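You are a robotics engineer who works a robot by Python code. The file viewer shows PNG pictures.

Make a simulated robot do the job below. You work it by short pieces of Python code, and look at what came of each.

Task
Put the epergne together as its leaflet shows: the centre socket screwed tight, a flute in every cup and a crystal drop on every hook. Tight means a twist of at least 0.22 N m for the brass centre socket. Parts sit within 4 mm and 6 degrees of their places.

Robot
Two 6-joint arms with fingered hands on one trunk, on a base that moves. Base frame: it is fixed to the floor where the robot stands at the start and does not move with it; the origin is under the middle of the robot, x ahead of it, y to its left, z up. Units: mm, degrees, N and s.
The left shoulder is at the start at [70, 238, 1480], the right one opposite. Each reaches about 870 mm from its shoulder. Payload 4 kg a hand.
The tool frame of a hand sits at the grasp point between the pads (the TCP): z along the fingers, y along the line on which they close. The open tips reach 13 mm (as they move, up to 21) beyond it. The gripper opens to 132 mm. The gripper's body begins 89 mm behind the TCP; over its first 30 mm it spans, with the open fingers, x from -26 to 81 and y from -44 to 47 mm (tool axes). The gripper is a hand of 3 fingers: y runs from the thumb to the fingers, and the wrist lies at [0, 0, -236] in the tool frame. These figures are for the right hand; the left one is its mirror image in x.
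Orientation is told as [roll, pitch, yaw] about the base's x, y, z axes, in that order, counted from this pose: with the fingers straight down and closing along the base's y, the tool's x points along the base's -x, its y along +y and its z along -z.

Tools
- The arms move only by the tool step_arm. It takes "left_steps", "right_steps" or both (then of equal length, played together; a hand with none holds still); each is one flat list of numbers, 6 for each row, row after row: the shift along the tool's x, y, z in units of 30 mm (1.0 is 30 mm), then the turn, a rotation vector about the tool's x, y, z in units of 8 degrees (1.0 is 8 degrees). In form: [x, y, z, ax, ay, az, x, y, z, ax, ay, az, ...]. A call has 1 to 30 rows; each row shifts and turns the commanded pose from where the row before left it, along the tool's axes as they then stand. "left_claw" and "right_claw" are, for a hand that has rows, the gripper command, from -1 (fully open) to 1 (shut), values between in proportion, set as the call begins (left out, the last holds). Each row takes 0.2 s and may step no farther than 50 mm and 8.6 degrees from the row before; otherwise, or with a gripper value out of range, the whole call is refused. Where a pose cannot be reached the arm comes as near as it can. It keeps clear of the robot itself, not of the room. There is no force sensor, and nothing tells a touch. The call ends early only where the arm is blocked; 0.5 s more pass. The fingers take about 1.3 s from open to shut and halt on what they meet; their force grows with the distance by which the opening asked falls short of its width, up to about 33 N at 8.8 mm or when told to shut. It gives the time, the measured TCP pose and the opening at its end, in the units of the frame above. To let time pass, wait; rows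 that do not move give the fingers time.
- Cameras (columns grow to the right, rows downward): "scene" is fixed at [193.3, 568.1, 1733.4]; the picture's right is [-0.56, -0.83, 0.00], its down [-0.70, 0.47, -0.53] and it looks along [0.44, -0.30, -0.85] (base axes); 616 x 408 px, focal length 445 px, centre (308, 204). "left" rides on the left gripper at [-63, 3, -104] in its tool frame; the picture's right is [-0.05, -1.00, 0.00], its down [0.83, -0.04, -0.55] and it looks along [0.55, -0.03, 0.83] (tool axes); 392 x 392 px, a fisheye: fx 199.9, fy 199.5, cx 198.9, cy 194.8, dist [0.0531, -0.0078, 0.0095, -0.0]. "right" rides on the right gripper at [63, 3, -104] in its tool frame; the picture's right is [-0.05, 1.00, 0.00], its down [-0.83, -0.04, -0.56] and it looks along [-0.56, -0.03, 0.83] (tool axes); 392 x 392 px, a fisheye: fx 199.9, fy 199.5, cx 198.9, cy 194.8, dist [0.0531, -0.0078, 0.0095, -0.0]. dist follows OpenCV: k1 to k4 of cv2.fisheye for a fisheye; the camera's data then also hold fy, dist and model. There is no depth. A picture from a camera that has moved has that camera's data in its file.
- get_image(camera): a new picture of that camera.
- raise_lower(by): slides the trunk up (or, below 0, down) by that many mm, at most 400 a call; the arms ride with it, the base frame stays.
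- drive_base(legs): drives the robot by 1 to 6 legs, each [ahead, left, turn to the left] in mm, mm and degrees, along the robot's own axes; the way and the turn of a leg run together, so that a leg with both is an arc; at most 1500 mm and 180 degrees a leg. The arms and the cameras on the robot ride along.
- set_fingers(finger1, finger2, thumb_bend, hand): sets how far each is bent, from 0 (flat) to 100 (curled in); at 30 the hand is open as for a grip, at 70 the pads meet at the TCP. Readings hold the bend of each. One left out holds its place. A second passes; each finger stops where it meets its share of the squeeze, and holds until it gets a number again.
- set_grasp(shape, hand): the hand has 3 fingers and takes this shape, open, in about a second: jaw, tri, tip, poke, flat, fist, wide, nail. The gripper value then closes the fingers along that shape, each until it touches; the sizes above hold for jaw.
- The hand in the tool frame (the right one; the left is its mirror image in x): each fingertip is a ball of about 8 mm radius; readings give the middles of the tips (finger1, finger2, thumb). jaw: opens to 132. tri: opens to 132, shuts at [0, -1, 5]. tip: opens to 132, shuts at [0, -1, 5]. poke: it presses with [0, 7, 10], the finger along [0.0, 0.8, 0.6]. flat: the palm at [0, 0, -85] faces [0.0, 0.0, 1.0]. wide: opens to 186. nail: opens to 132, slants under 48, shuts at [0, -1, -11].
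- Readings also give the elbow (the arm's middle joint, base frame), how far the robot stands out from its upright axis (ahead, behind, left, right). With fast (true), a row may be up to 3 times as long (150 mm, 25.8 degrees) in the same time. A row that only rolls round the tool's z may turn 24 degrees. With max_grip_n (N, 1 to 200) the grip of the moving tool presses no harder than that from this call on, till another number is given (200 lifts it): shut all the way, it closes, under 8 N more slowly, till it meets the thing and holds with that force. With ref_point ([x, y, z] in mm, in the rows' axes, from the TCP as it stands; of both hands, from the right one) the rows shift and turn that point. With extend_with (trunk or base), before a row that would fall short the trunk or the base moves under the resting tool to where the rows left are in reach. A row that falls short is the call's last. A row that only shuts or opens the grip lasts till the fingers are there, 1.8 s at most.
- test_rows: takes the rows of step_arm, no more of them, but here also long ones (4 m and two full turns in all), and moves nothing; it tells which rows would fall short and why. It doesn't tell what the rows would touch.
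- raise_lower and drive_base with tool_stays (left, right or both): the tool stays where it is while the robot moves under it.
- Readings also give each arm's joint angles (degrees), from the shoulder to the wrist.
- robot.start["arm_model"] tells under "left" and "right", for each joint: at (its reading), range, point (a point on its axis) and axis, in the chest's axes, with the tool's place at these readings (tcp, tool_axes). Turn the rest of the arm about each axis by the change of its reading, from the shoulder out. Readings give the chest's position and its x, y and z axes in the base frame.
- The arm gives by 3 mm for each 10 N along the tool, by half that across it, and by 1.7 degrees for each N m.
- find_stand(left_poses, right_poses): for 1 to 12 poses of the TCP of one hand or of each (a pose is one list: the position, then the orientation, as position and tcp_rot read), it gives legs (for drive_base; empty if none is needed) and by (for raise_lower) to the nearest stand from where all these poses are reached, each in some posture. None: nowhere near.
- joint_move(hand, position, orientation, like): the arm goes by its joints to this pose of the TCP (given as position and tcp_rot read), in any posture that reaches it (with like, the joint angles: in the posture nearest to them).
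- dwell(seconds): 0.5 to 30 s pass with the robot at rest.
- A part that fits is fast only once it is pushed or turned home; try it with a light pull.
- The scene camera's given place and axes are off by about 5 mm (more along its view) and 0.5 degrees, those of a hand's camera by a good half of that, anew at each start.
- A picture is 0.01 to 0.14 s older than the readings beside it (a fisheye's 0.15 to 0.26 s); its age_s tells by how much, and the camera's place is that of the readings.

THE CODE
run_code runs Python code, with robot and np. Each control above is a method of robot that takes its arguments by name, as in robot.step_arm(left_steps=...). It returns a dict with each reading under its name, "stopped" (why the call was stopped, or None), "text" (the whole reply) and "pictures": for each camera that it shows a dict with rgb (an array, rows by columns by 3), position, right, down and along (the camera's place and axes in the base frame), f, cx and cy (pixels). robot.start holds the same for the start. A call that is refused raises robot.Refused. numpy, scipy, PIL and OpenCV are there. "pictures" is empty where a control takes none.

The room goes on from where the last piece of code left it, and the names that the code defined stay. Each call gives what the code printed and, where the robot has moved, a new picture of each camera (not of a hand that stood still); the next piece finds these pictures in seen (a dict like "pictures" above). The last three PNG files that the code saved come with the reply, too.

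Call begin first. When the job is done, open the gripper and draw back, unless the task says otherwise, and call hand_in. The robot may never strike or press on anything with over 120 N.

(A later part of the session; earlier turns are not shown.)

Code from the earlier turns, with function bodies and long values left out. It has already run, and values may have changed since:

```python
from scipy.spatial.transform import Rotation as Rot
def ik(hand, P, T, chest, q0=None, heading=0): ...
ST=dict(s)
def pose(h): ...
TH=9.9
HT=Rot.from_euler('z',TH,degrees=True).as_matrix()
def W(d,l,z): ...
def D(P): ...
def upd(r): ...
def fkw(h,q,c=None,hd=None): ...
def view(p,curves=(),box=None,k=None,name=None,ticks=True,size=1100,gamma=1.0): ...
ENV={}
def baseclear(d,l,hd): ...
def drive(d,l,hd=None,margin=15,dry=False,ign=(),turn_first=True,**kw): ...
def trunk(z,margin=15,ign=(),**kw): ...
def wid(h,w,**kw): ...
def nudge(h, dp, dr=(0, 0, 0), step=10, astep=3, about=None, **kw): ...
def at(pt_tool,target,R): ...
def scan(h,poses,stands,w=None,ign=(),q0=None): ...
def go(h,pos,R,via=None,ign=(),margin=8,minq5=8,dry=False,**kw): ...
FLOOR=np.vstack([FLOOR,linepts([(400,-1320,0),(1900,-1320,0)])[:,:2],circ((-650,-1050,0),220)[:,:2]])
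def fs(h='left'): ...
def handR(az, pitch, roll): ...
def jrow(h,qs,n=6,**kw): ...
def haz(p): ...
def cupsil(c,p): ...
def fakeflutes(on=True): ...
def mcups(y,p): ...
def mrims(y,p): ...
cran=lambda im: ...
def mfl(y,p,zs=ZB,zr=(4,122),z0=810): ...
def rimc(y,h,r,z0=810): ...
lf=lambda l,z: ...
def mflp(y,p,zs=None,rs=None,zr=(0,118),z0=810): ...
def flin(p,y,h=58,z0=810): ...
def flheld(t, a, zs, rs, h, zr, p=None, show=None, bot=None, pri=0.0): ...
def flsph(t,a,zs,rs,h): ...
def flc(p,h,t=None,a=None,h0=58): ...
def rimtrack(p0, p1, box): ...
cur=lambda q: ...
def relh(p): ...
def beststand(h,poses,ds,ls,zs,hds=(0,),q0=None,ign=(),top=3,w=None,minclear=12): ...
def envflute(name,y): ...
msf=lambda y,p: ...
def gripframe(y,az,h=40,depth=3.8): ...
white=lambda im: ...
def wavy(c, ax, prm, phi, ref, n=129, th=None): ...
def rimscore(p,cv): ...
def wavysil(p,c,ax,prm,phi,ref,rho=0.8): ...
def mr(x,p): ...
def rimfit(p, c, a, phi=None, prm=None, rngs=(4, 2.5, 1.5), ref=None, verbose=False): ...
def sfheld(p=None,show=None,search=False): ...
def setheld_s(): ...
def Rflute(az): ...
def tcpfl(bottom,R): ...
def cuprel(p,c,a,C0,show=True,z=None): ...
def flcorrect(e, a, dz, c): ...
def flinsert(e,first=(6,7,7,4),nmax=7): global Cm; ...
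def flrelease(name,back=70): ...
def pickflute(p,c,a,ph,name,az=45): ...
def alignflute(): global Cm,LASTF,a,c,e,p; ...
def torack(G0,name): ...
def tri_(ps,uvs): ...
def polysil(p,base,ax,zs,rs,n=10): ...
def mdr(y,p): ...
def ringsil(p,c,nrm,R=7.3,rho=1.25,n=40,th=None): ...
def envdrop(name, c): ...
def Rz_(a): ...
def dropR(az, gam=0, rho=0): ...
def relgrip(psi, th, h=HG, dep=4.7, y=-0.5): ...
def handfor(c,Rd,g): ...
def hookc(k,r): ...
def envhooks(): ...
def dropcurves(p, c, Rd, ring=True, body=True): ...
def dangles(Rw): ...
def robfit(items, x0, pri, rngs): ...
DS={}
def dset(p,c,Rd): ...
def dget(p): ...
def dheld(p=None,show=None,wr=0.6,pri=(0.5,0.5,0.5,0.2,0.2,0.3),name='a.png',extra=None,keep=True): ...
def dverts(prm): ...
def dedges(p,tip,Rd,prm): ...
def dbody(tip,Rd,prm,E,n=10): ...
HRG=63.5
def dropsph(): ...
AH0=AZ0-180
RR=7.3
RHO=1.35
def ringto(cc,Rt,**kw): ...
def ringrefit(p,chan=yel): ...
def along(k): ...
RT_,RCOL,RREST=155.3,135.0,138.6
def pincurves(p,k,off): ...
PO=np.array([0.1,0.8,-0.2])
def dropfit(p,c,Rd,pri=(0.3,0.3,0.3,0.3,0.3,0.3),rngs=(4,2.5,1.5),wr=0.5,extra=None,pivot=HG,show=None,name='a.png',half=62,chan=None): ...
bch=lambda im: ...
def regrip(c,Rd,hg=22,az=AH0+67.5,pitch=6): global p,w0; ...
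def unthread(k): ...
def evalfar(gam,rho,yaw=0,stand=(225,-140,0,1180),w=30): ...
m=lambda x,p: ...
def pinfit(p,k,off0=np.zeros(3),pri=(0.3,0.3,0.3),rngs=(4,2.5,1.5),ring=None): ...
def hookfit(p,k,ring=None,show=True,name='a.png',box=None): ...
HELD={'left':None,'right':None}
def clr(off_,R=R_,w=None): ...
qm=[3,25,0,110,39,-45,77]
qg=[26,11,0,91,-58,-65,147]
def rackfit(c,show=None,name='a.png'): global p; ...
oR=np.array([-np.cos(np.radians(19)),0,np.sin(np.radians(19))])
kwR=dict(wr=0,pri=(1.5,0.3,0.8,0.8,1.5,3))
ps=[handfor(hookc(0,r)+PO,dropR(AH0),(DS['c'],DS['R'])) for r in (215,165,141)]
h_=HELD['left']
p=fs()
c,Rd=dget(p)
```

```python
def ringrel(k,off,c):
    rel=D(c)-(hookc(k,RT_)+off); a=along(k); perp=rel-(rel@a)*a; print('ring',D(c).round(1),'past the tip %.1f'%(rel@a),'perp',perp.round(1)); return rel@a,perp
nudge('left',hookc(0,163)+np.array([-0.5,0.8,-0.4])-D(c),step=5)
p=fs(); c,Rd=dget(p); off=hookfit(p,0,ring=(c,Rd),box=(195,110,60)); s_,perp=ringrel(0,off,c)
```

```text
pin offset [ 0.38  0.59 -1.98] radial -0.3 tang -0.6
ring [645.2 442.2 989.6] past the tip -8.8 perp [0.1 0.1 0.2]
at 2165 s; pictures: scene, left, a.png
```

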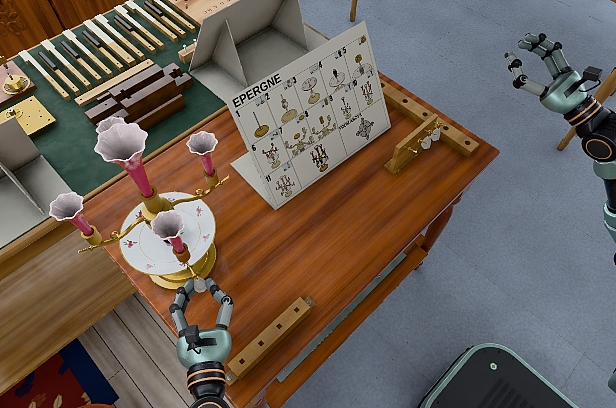

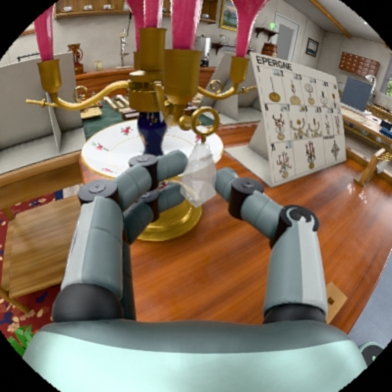

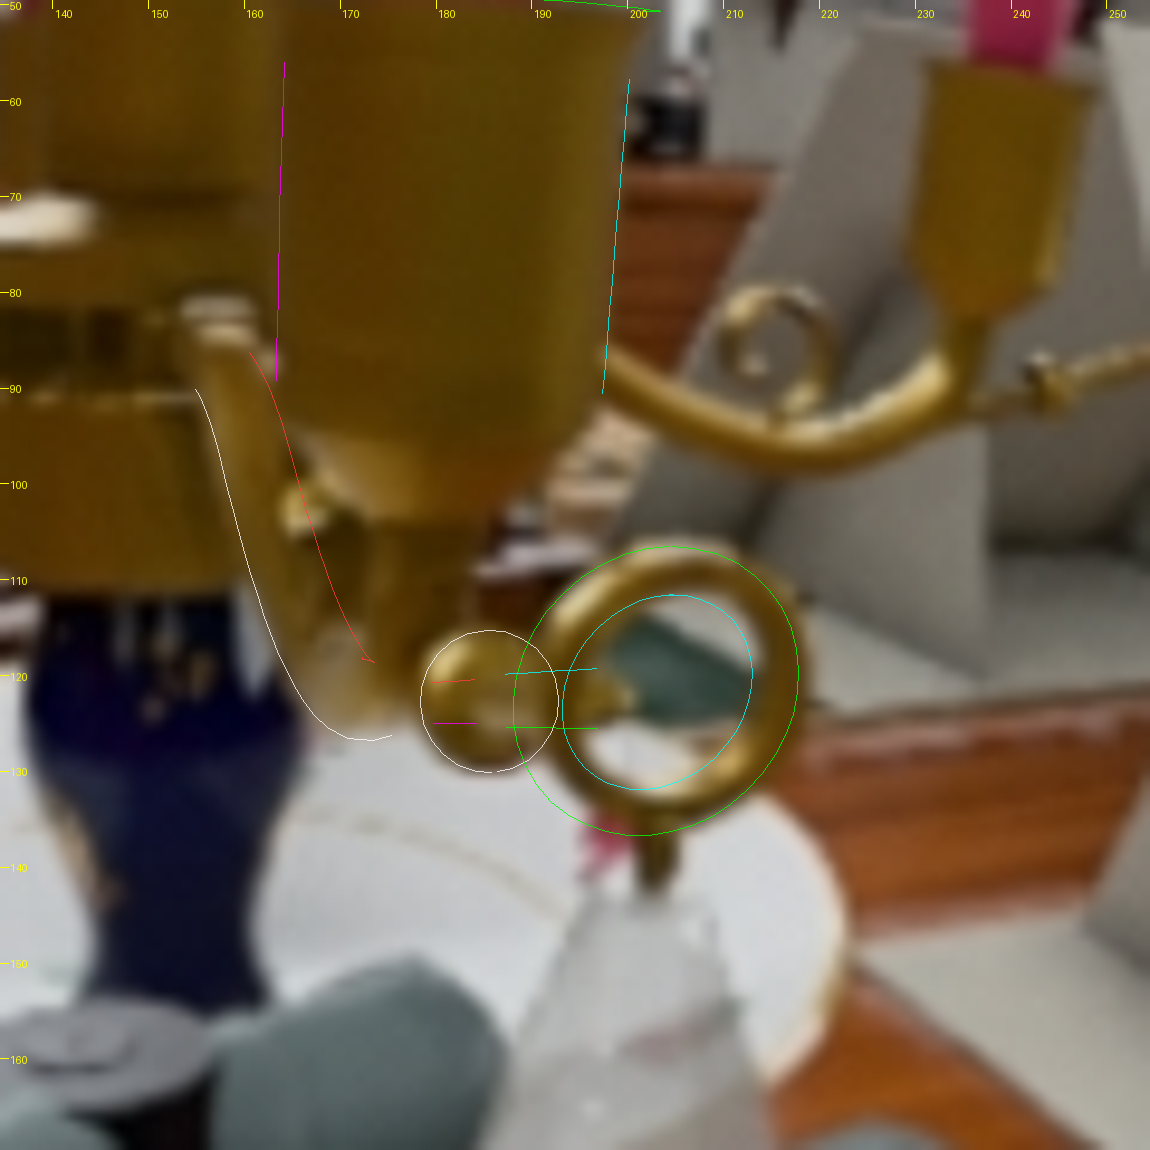

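```python
c,Rd=ringrefit(p); s_,perp=ringrel(0,off,c)
nudge('left',along(0)*(5-s_)-perp,step=3)
p=fs(); c,Rd=ringrefit(p); off=hookfit(p,0,ring=(c,Rd),box=(200,115,45),name='b.png'); s_,perp=ringrel(0,off,c)
if np.linalg.norm(perp)<2.5:
    nudge('left',along(0)*(14.5-s_)-perp*0.7,step=3)
    p=fs(); c,Rd=dget(p); off=hookfit(p,0,ring=(c,Rd),box=(200,115,45)); s_,perp=ringrel(0,off,c)
```

```text
ring moved (right, up) [0.71 0.36]
ring [644.9 441.5 989.9] past the tip -9.1 perp [ 0.1 -0.6  0.4]
ring moved (right, up) [ 0.09 -0.  ]
pin offset [-0.58  0.45  0.29] radial 0.6 tang -0.4
ring [657.5 439.4 987.7] past the tip 5.3 perp [ 0.2 -0.4  0.8]
pin offset [-1.14  1.17 -1.19] radial 1.3 tang -1.0
ring [666.3 439.  982.6] past the tip 15.3 perp [0.2 0.  0.5]
at 2168 s; pictures: scene, left, b.png, a.png
```

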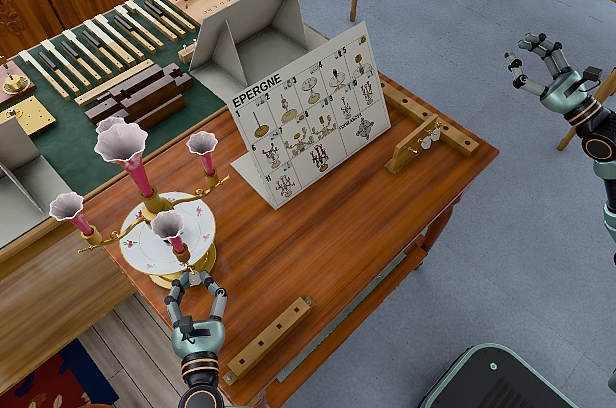

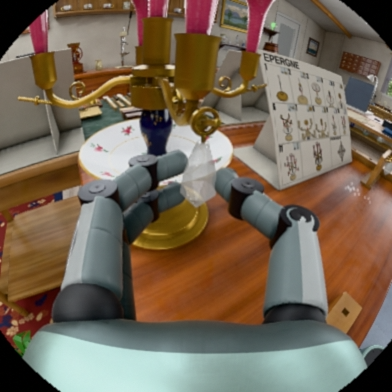

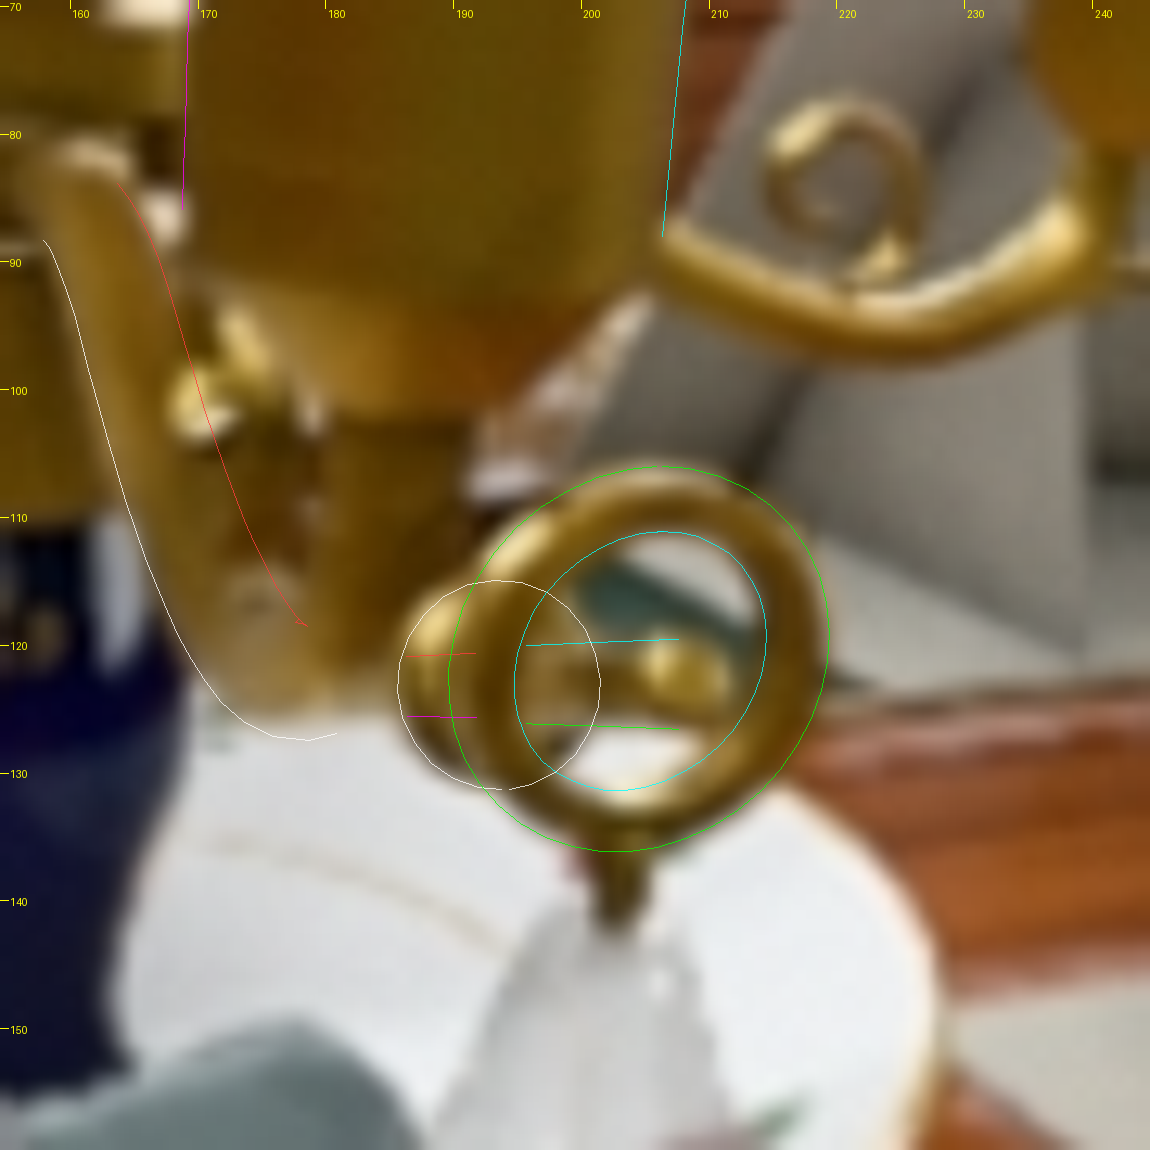

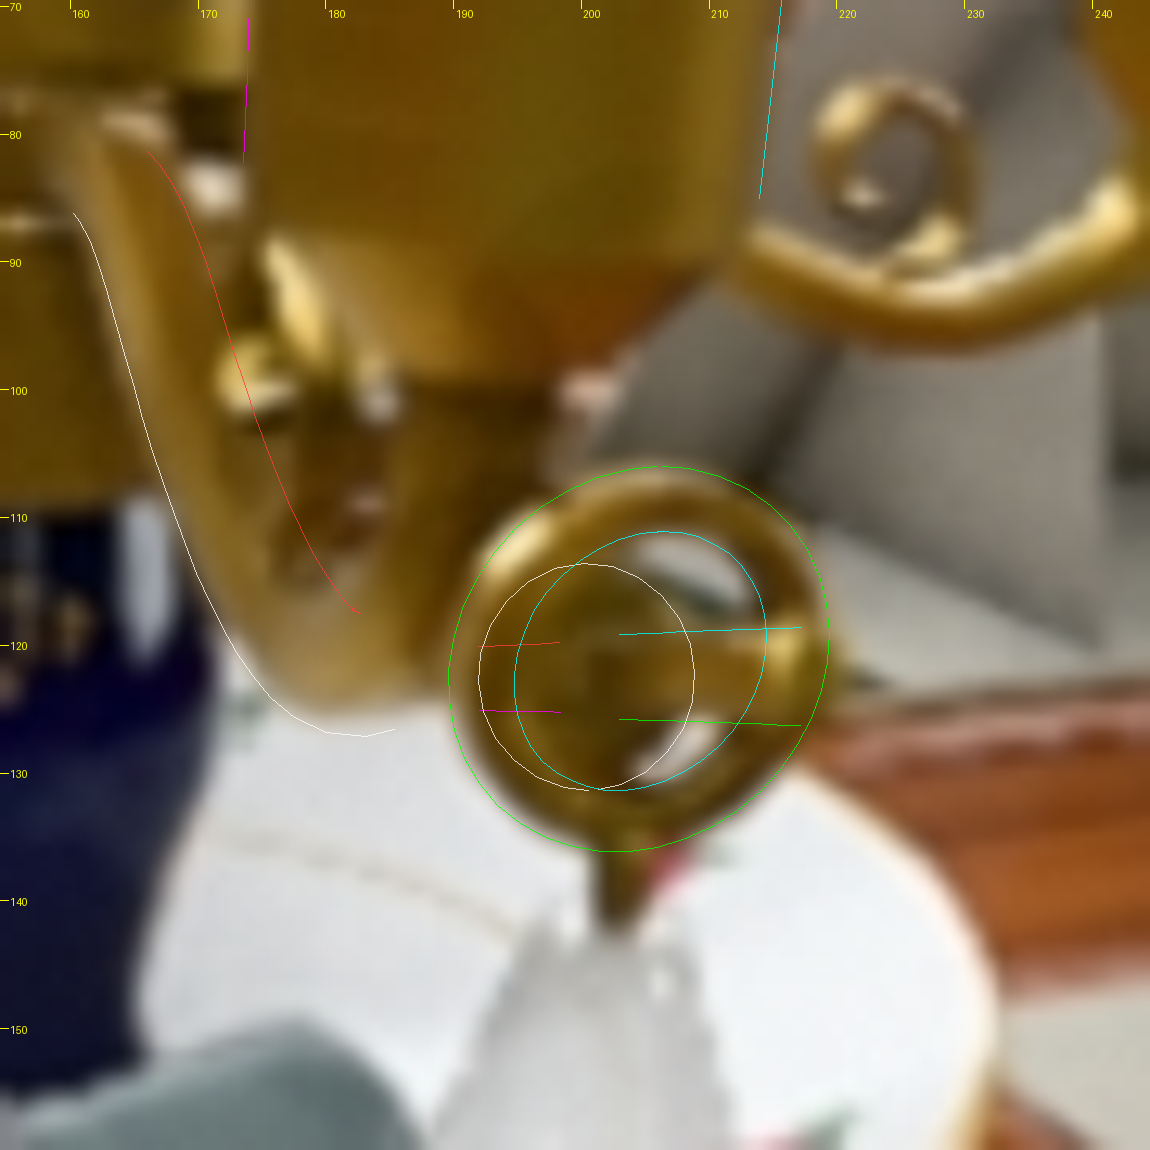

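```python
nudge('left',[0,0,-3.6],step=2)
p=fs(); c,Rd=dget(p); view(p,ringsil(p,c,Rd[:,0],RR,RHO),box=(200,150,62),name='b.png',size=700)
wid('left',21.5); wid('left',32); HELD['left']=None
upd(robot.dwell(seconds=1.5))
p=fs(); c,Rd,x,good=dropfit(p,W(*(hookc(0,RREST)+PO-[0,0,4.5])),HT@dropR(AH0,4),pri=(1.5,0.5,0.8,2,2,5),wr=0.4,chan=bch,pivot=HRG,show=[],name='a.png')
print(D(c).round(1),dangles(Rd),good)
```

```text
[670.1 438.  977.6] [-9.3  3.6 -0.1] [54, 39]
at 2173 s; pictures: scene, left, b.png, a.png
```

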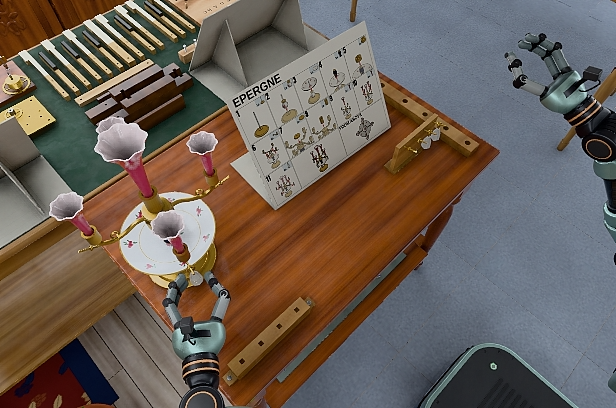

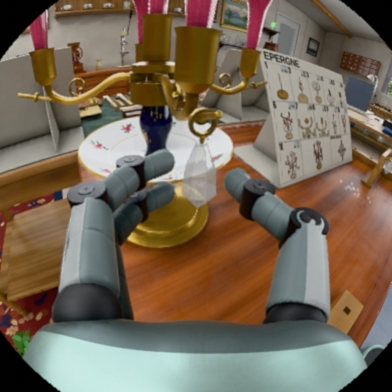

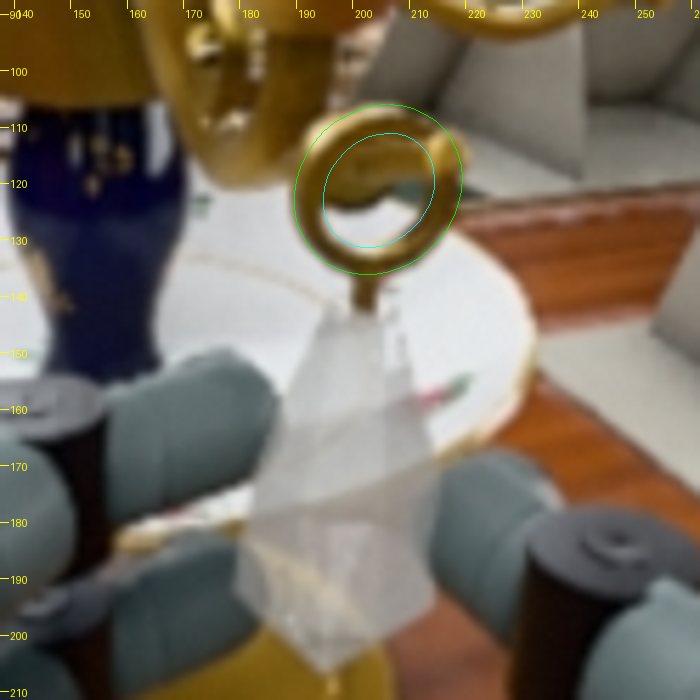

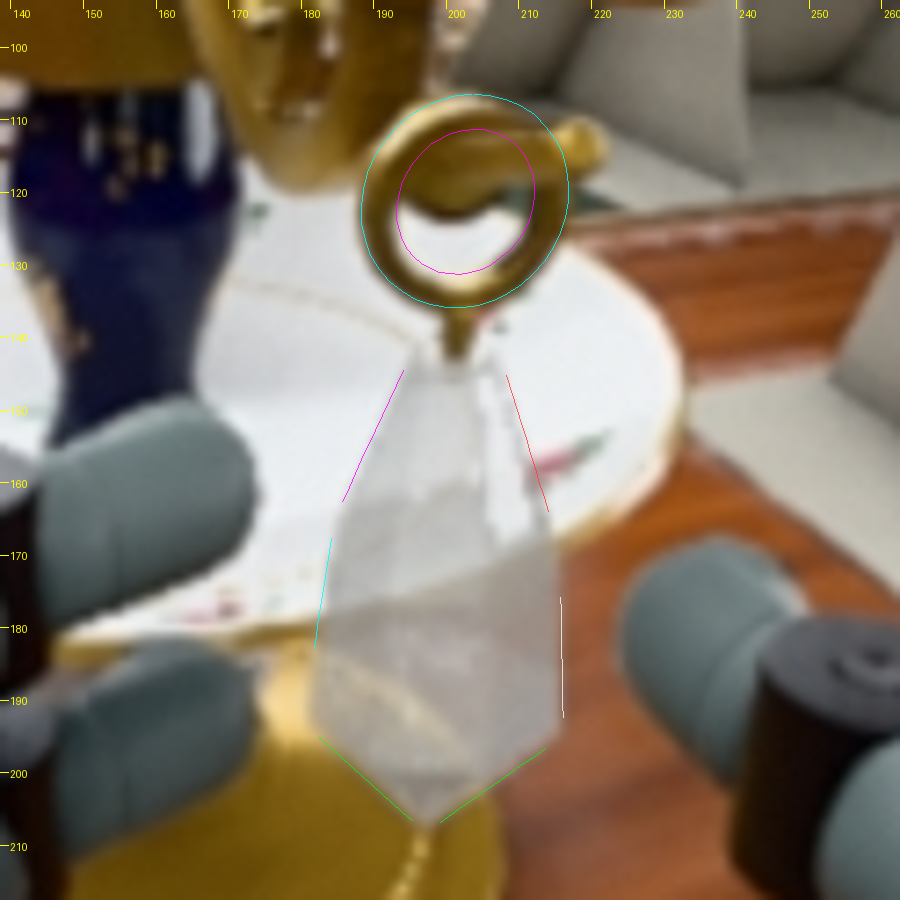

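```python
cN,RdN=c.copy(),Rd.copy(); envdrop('hung0',D(cN)+[-2,0,0])
P_,R_=pose('left'); zt=D(R_[:,2])
nudge('left',-zt*30,step=6)
go('left',D(P_)-zt*110+[0,-30,20],R_,step=15)
trunk(1230); drive(-38,-137)
jrow('left',[qm,qg],dry=True)
print(ST['left_joint angles'], D(fkw('left',qg)[0]).round(0))
Rh=handR(AH0+67.5,6,180); G=D(cN-(HRG-22)*RdN[:,2]); Pg=at(np.array([0,0,4.5]),G,Rh); zg=D(Rh[:,2])
scan('left',[(Pg-zg*60,Rh),(Pg,Rh)],[(35,-141,0,1125)],w=34,q0=qg)
```

```text
base d -50 l -30 heading 0.0 chest z 1227
base d -37 l -135 heading -0.1 chest z 1227
err 0.0 minq5 45 dq 6 qend [ 26.  11.   0.  91. -58. -65. 147.] clear {}
[7.1, 60.8, 0.0, 72.7, 144.2, -46.9, 4.5] [ 617.  365. 1054.]
(35, -141, 0, 1125) err 0 [ 16.  18.   0. 103. -51. -70. 147.] [ 21.  24.   0.  92. -47. -64. 151.] minq5 64 {'hung0': (4.6, 'fing'), 'dish': (21.7, 'fing'), 'm0': (24.9, 'fing')}
at 2179 s; pictures: scene, right, left
```

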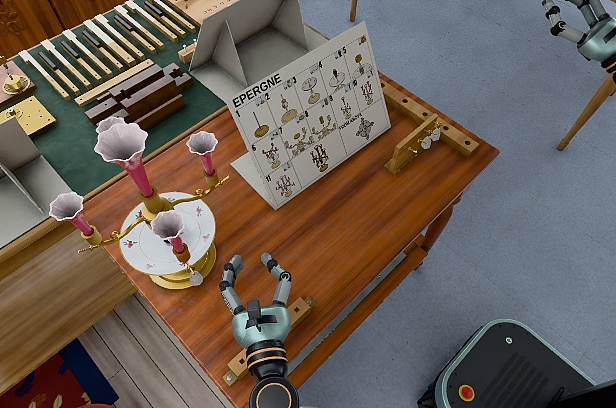

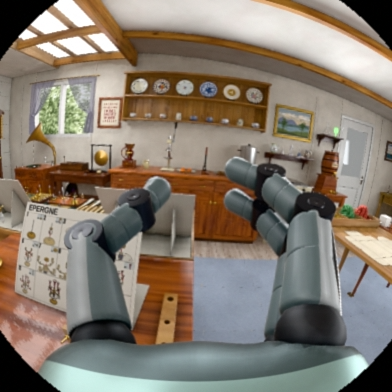

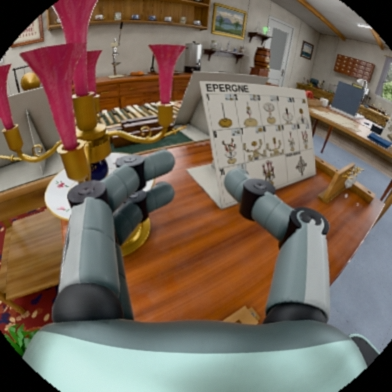

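```python
jrow('left',[qm,qg]); print(ST['left_joint angles'])
trunk(1125)
go('left',Pg-zg*75,Rh,step=15)
drive(35,-141,tool_stays='left',ign=('hung0','m0','dish','f0','m1','f1'),margin=-200)
wid('left',34)
go('left',Pg-zg*40,Rh,step=8)
p=fs(); c,Rd,x,good=dropfit(p,cN,RdN,pri=(0.5,0.8,0.5,2,0.5,3),wr=0,chan=bch,pivot=HRG,show=[],name='a.png')
print(D(c).round(1),dangles(Rd),good,ST['left_joint angles'])
```

```text
[25.9, 11.0, 0.0, 91.7, -57.8, -65.2, 146.6]
base d -37 l -135 heading -0.1 chest z 1124
base d 35 l -144 heading -0.2 chest z 1124
[670.  438.5 978. ] [-9.4  3.3 -0.1] [56, 40] [17.8, 21.1, 0.0, 99.5, -48.7, -68.4, 148.6]
at 2192 s; pictures: scene, right, left, a.png
```

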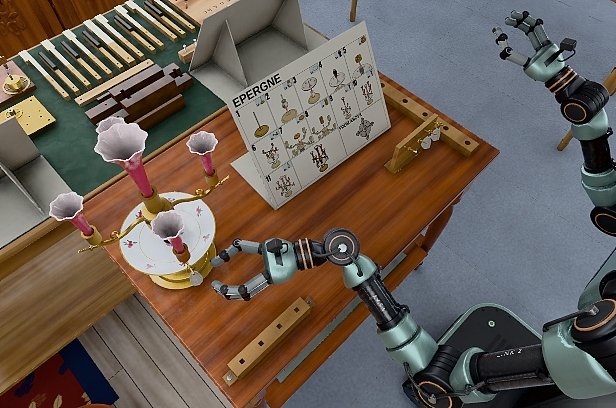

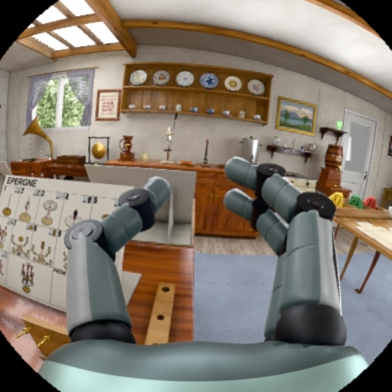

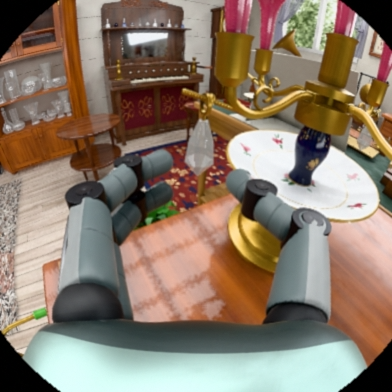

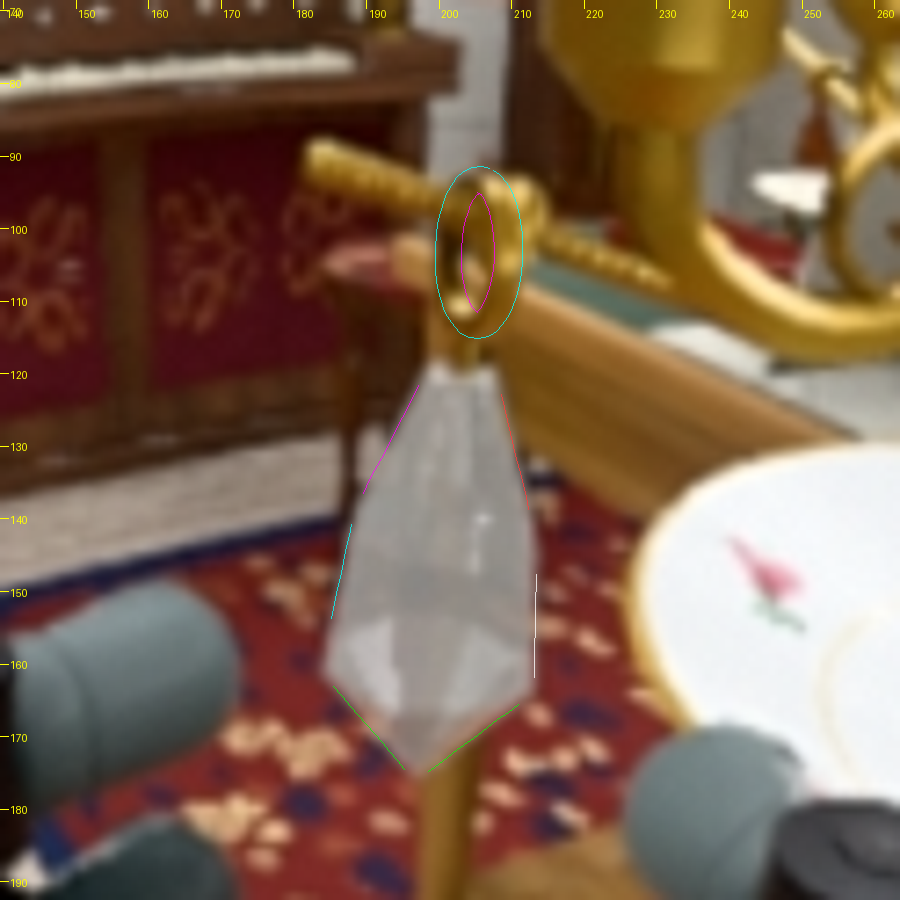

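```python
ENV.pop('hung0')
p,c,Rd=regrip(c,Rd)
```

```text
[669.6 438.3 977.9] [-9.4  3.5 -0.2] [58, 35] grip pt [ 0.   0.8 19.4]
[669.5 438.1 977.8] [-9.4  3.5 -0.3] [52, 31] grip pt [0.  0.3 4.4]
14.6 [[-12.8, 17.0, 6.1], [11.8, 17.7, 5.1], [0.2, -16.5, 4.5]]
ring [669.8 438.5 977.8] az,gam,rho [-9.4  4.9 -0.1] change [-0.7  0.5  0.1  0.2  1.4  0. ] grip pt [-2.1  1.   4.4] good [32, 34]
at 2198 s; pictures: scene, left, b.png, a.png
```

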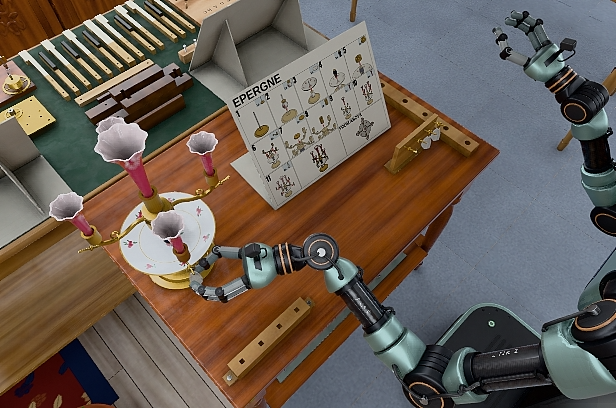

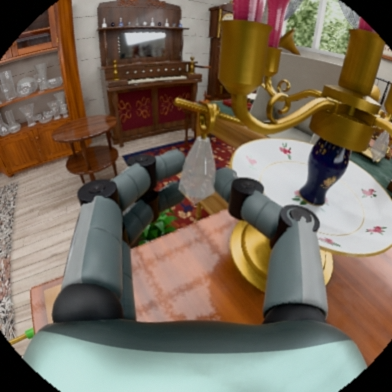

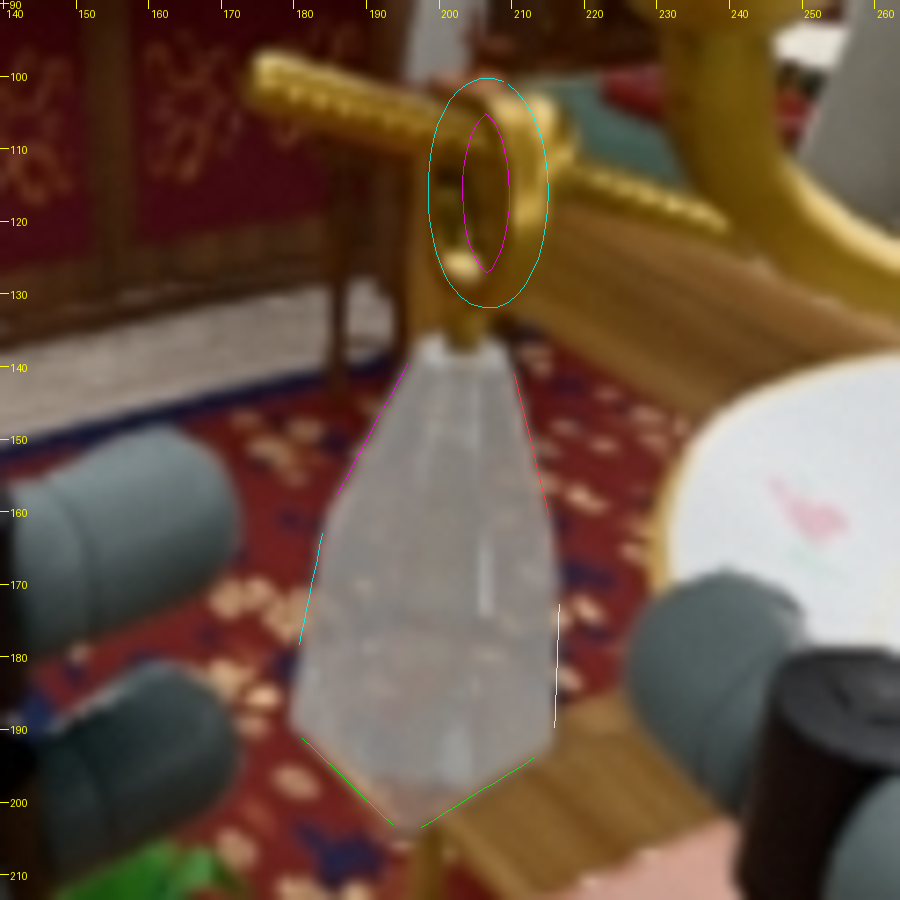

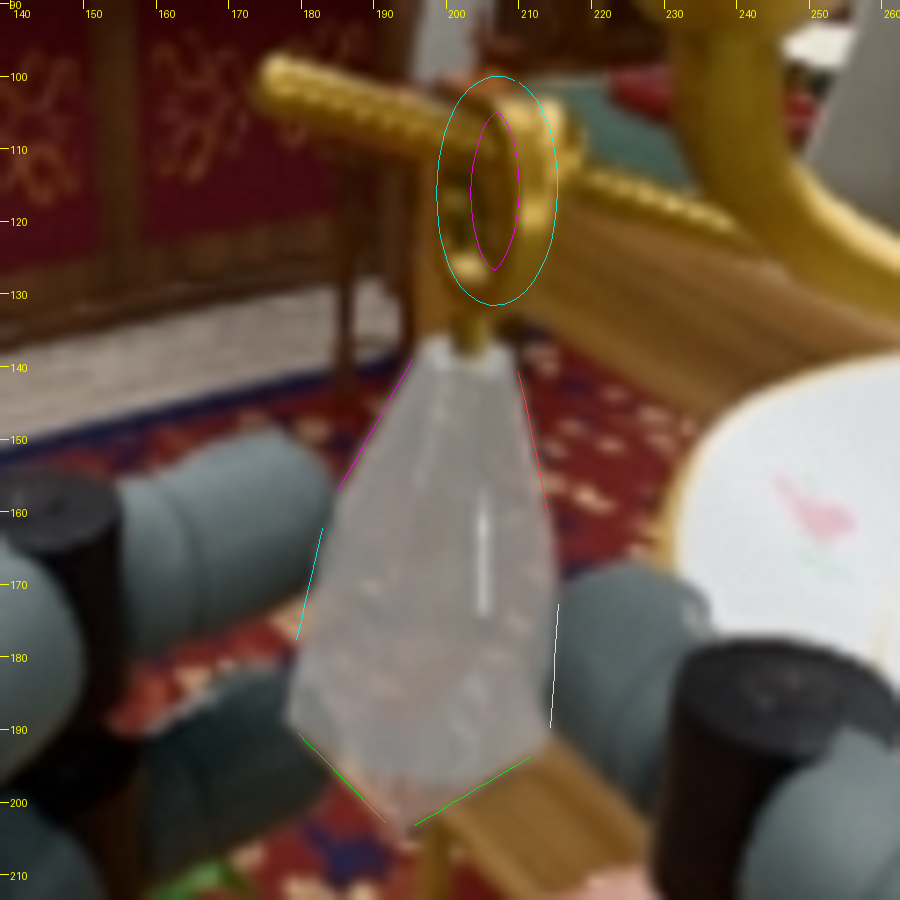

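```python
w0=15.8
p,c,Rd=unthread(0); print(ST['left_width'])
```

```text
14.8 [[-12.0, 15.5, 4.7], [12.1, 16.0, 4.7], [-0.3, -15.9, 4.8]]
ring [669.3 438.  982.9] az,gam,rho [-9.5  6.  -0. ] change [-0.1  0.  -0.3  0.   1.1 -0. ] grip pt [-1.8  1.2  4.4] good [31, 35]
ring [660.5 439.7 986.2] az,gam,rho [-9.5  6.   0.2] change [ 0.1  0.1 -0.1  0.  -0.4 -0. ] grip pt [-1.7  1.1  4.6] good [32, 24]
ring [640.6 444.2 992.5] az,gam,rho [-9.5  6.1  0.1] change [ 0.  -0.  -0.  -0.   0.1 -0. ] grip pt [-1.7  1.1  4.6] good [35, 38]
15.0
at 2204 s; pictures: scene, left, b.png, a.png
```

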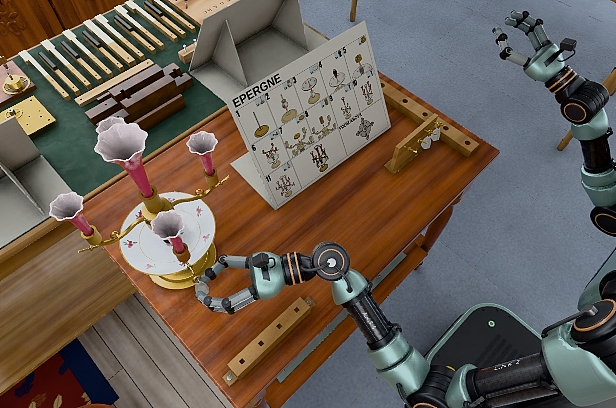

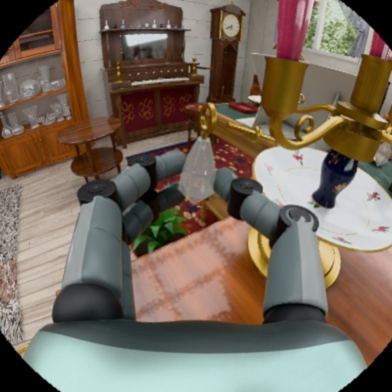

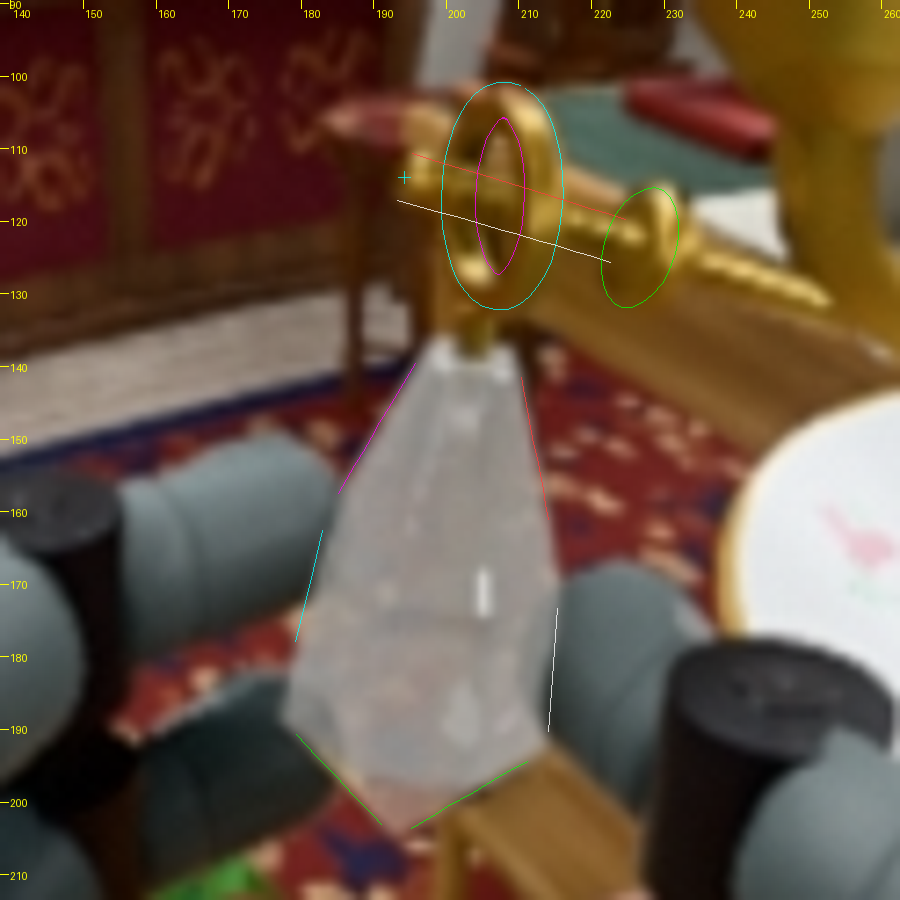

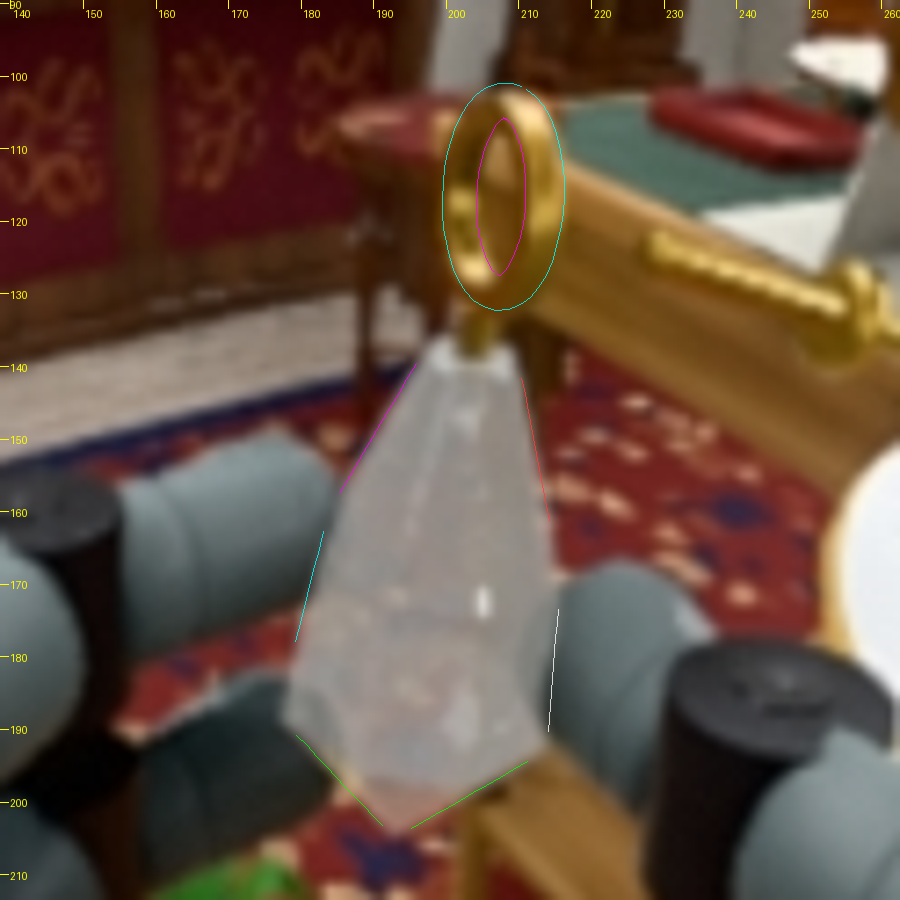

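```python
nudge('left',[-30,0,8],step=6)
RL=dropR(AH0-90,5,0); g=(DS['c'],DS['R'])
psL=[handfor(hookc(3,r),RL,g) for r in (205,165,140)]
print([x[0].round(0) for x in psL], D(psL[0][1][:,2]).round(2))
h_=HELD['left']; HELD['left']=None
b=beststand('left',psL,(110,140,170,200,220),(-20,10,40),(1100,1150,1200,1250),(0,8,15),q0=[15,45,0,70,120,-60,10],w=30,top=6)
HELD['left']=h_
```

```text
[array([835., 622., 965.]), array([829., 583., 951.]), array([825., 558., 942.])] [ 0.84 -0.53 -0.1 ]
(17.8, (200, 40, 8, 1100), array([ 51.,  43.,   0.,  38., 107., -74.,  10.]), array([ 32.,  44.,   0.,  63., 113., -61.,  18.])) {'m3': (20.8, 'fing'), 'dish': (29.1, 'fing')}
(15.0, (220, 40, 0, 1200), array([ 29.,  53.,   0.,  38., 131., -71.,  -4.]), array([  9.,  55.,   0.,  62., 143., -55.,  -4.])) {'m3': (20.8, 'fing'), 'dish': (29.1, 'fing')}
(9.9, (220, 10, 0, 1150), array([ 39.,  56.,   0.,  31., 125., -77.,  -1.]), array([ 12.,  60.,   0.,  60., 144., -57.,   0.])) {'m3': (20.8, 'fing'), 'dish': (29.1, 'fing')}
(9.2, (200, 10, 0, 1100), array([ 47.,  55.,   0.,  30., 117., -78.,   5.]), array([ 19.,  61.,   0.,  61., 137., -58.,   9.])) {'m3': (20.8, 'fing'), 'dish': (29.1, 'fing')}
(8.3, (220, 40, 0, 1150), array([ 25.,  58.,   0.,  48., 134., -67.,   3.]), array([  6.,  62.,   0.,  69., 147., -50.,   0.])) {'m3': (20.8, 'fing'), 'dish': (29.1, 'fing')}
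(7.5, (200, 40, 8, 1150), array([ 53.,  41.,   0.,  27., 108., -75.,   0.]), array([ 31.,  41.,   0.,  57., 115., -62.,  10.])) {'m3': (20.8, 'fing'), 'dish': (29.1, 'fing')}
at 2205 s; pictures: scene, left
```

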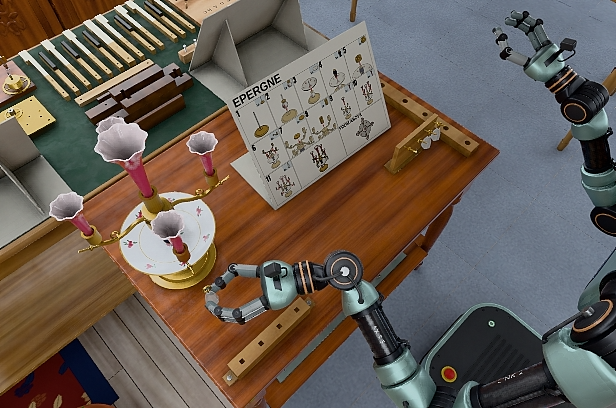

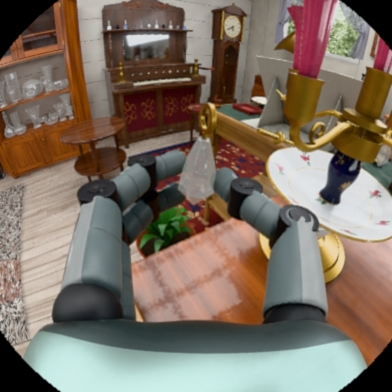

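```python
drive(-90,-140); trunk(1230)
stand=(215,35,0,1150); c1=W(stand[0],stand[1],stand[3])+Rot.from_euler('z',TH,degrees=True).apply([3,0,0])
PL0,RL0=handfor(hookc(3,200)+[-40,0,0],RL,g)
qL,e=ik('left',W(*PL0),RL0,c1,[25,58,0,48,134,-67,3],TH); print(qL.round(0),e)
print(ST['left_joint angles'])
jrow('left',[qg,qm,list(qL)],dry=True)
for q in (qg,qm,list(qL)): P_,R_,_=fkw('left',q); print(D(P_).round(0),D(R_[:,2]).round(2),D(R_[:,1]).round(2))
print(FLOOR.shape, baseclear(215,35,0), baseclear(100,35,0), baseclear(0,35,0),baseclear(-90,35,0))
```

```text
base d -92 l -139 heading -0.1 chest z 1125
base d -92 l -139 heading -0.1 chest z 1230
[  9.  66.   0.  58. 151. -61.  -2.] 3.208035178616173e-13
[10.9, 35.2, 0.0, 107.7, -36.5, -73.9, 151.5]
err 0.0 minq5 45 dq 5 qend [  9.  66.   0.  58. 151. -61.  -2.] clear {}
[ 567.  362. 1056.] [ 0.53  0.84 -0.1 ] [-0.85  0.53 -0.01]
[537. 130. 939.] [ 0.87 -0.29 -0.39] [0.32 0.95 0.01]
[ 492.  442. 1043.] [ 0.84 -0.53 -0.1 ] [ 0.53  0.85 -0.01]
(2107, 2) 22.58763341813289 15.0 15.0 15.0
at 2209 s; pictures: scene, right, left
```

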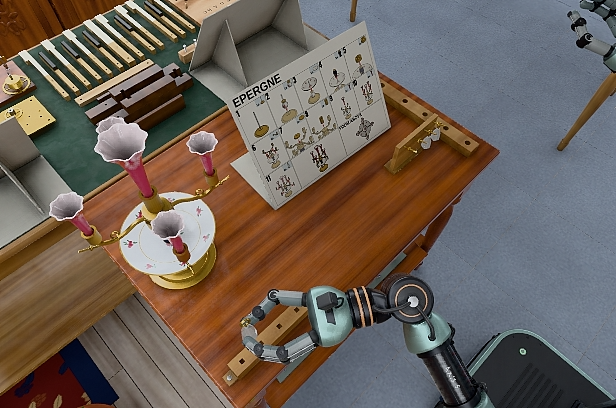

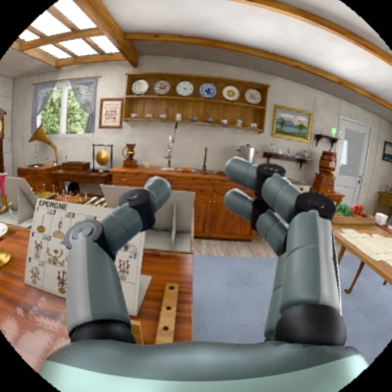

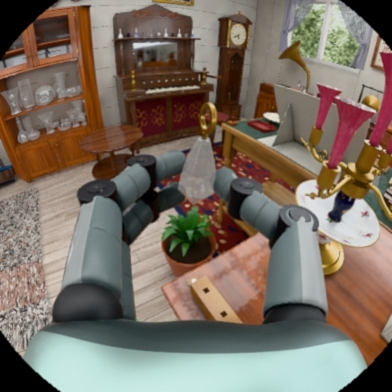

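```python
PL0,RL0=handfor(hookc(3,205)+[-10,0,0],RL,g)
qL,e=ik('left',W(*PL0),RL0,c1,[25,58,0,48,134,-67,3],TH); print(qL.round(0),e)
jrow('left',[qg,[5,25,0,112,30,-42,85],list(qL)],step=14,astep=3)
print(ST['left_joint angles'],ST['left_width'],D(pose('left')[0]).round(0))
p,c,Rd=dheld(show=[],wr=0.5,pri=(0.6,1.5,0.6,1.5,0.2,1.5))
drive(-60,5,dry=True)
```

```text
[ 25.  59.   0.  47. 135. -67.   2.] 2.1238757463379624e-12
[22.6, 59.7, 0.0, 49.4, 137.1, -66.0, 2.4] 14.9 [ 521.  447. 1045.]
ring [ 525.1  441.5 1085.3] az,gam,rho [-99.4   5.7   0.2] change [-0.1  0.3 -0.3  0.2  0.8 -0. ] grip pt [-1.4  1.3  4.9] good [28, 40]
base clear 45 {'left': {}, 'right': {}}
at 2225 s; pictures: scene, left, a.png
```

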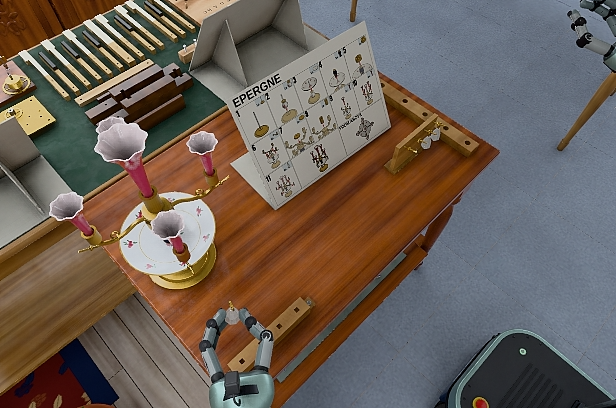

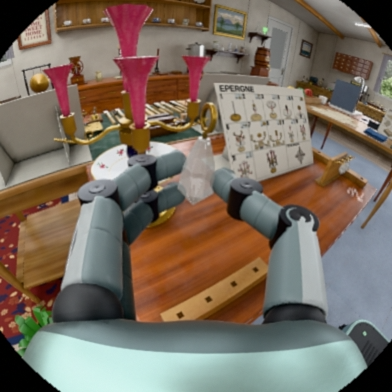

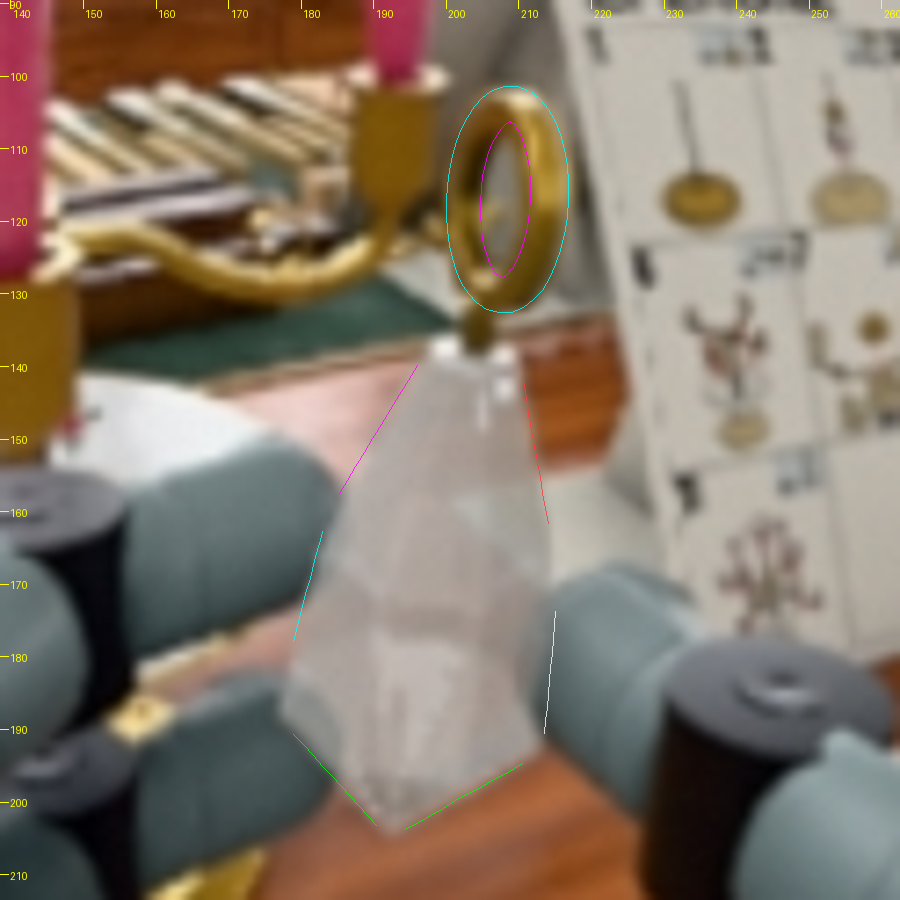

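```python
drive(70,15,dry=True); drive(70,15)
trunk(1150)
drive(170,30,dry=True); drive(170,30)
p=fs(); c,Rd=dget(p); print(D(c).round(1), hookc(3,205).round(1))
off=hookfit(p,3,ring=(c,Rd),box=(230,110,100))
view(p,name='b.png',size=900)
```

```text
base clear 35 {'left': {}, 'right': {}}
base d 73 l 16 heading -0.2 chest z 1230
base d 73 l 16 heading -0.2 chest z 1150
base clear 19 {'left': {'m3': (53.8, 'held', 0)}, 'right': {}}
base d 168 l 29 heading -0.1 chest z 1151
[ 784.3  608.  1005.6] [ 839.4  617.3 1006. ]
pin offset [-0.73 -0.18 -0.4 ] radial -0.3 tang 0.7
at 2232 s; pictures: scene, right, left, a.png, b.png
```

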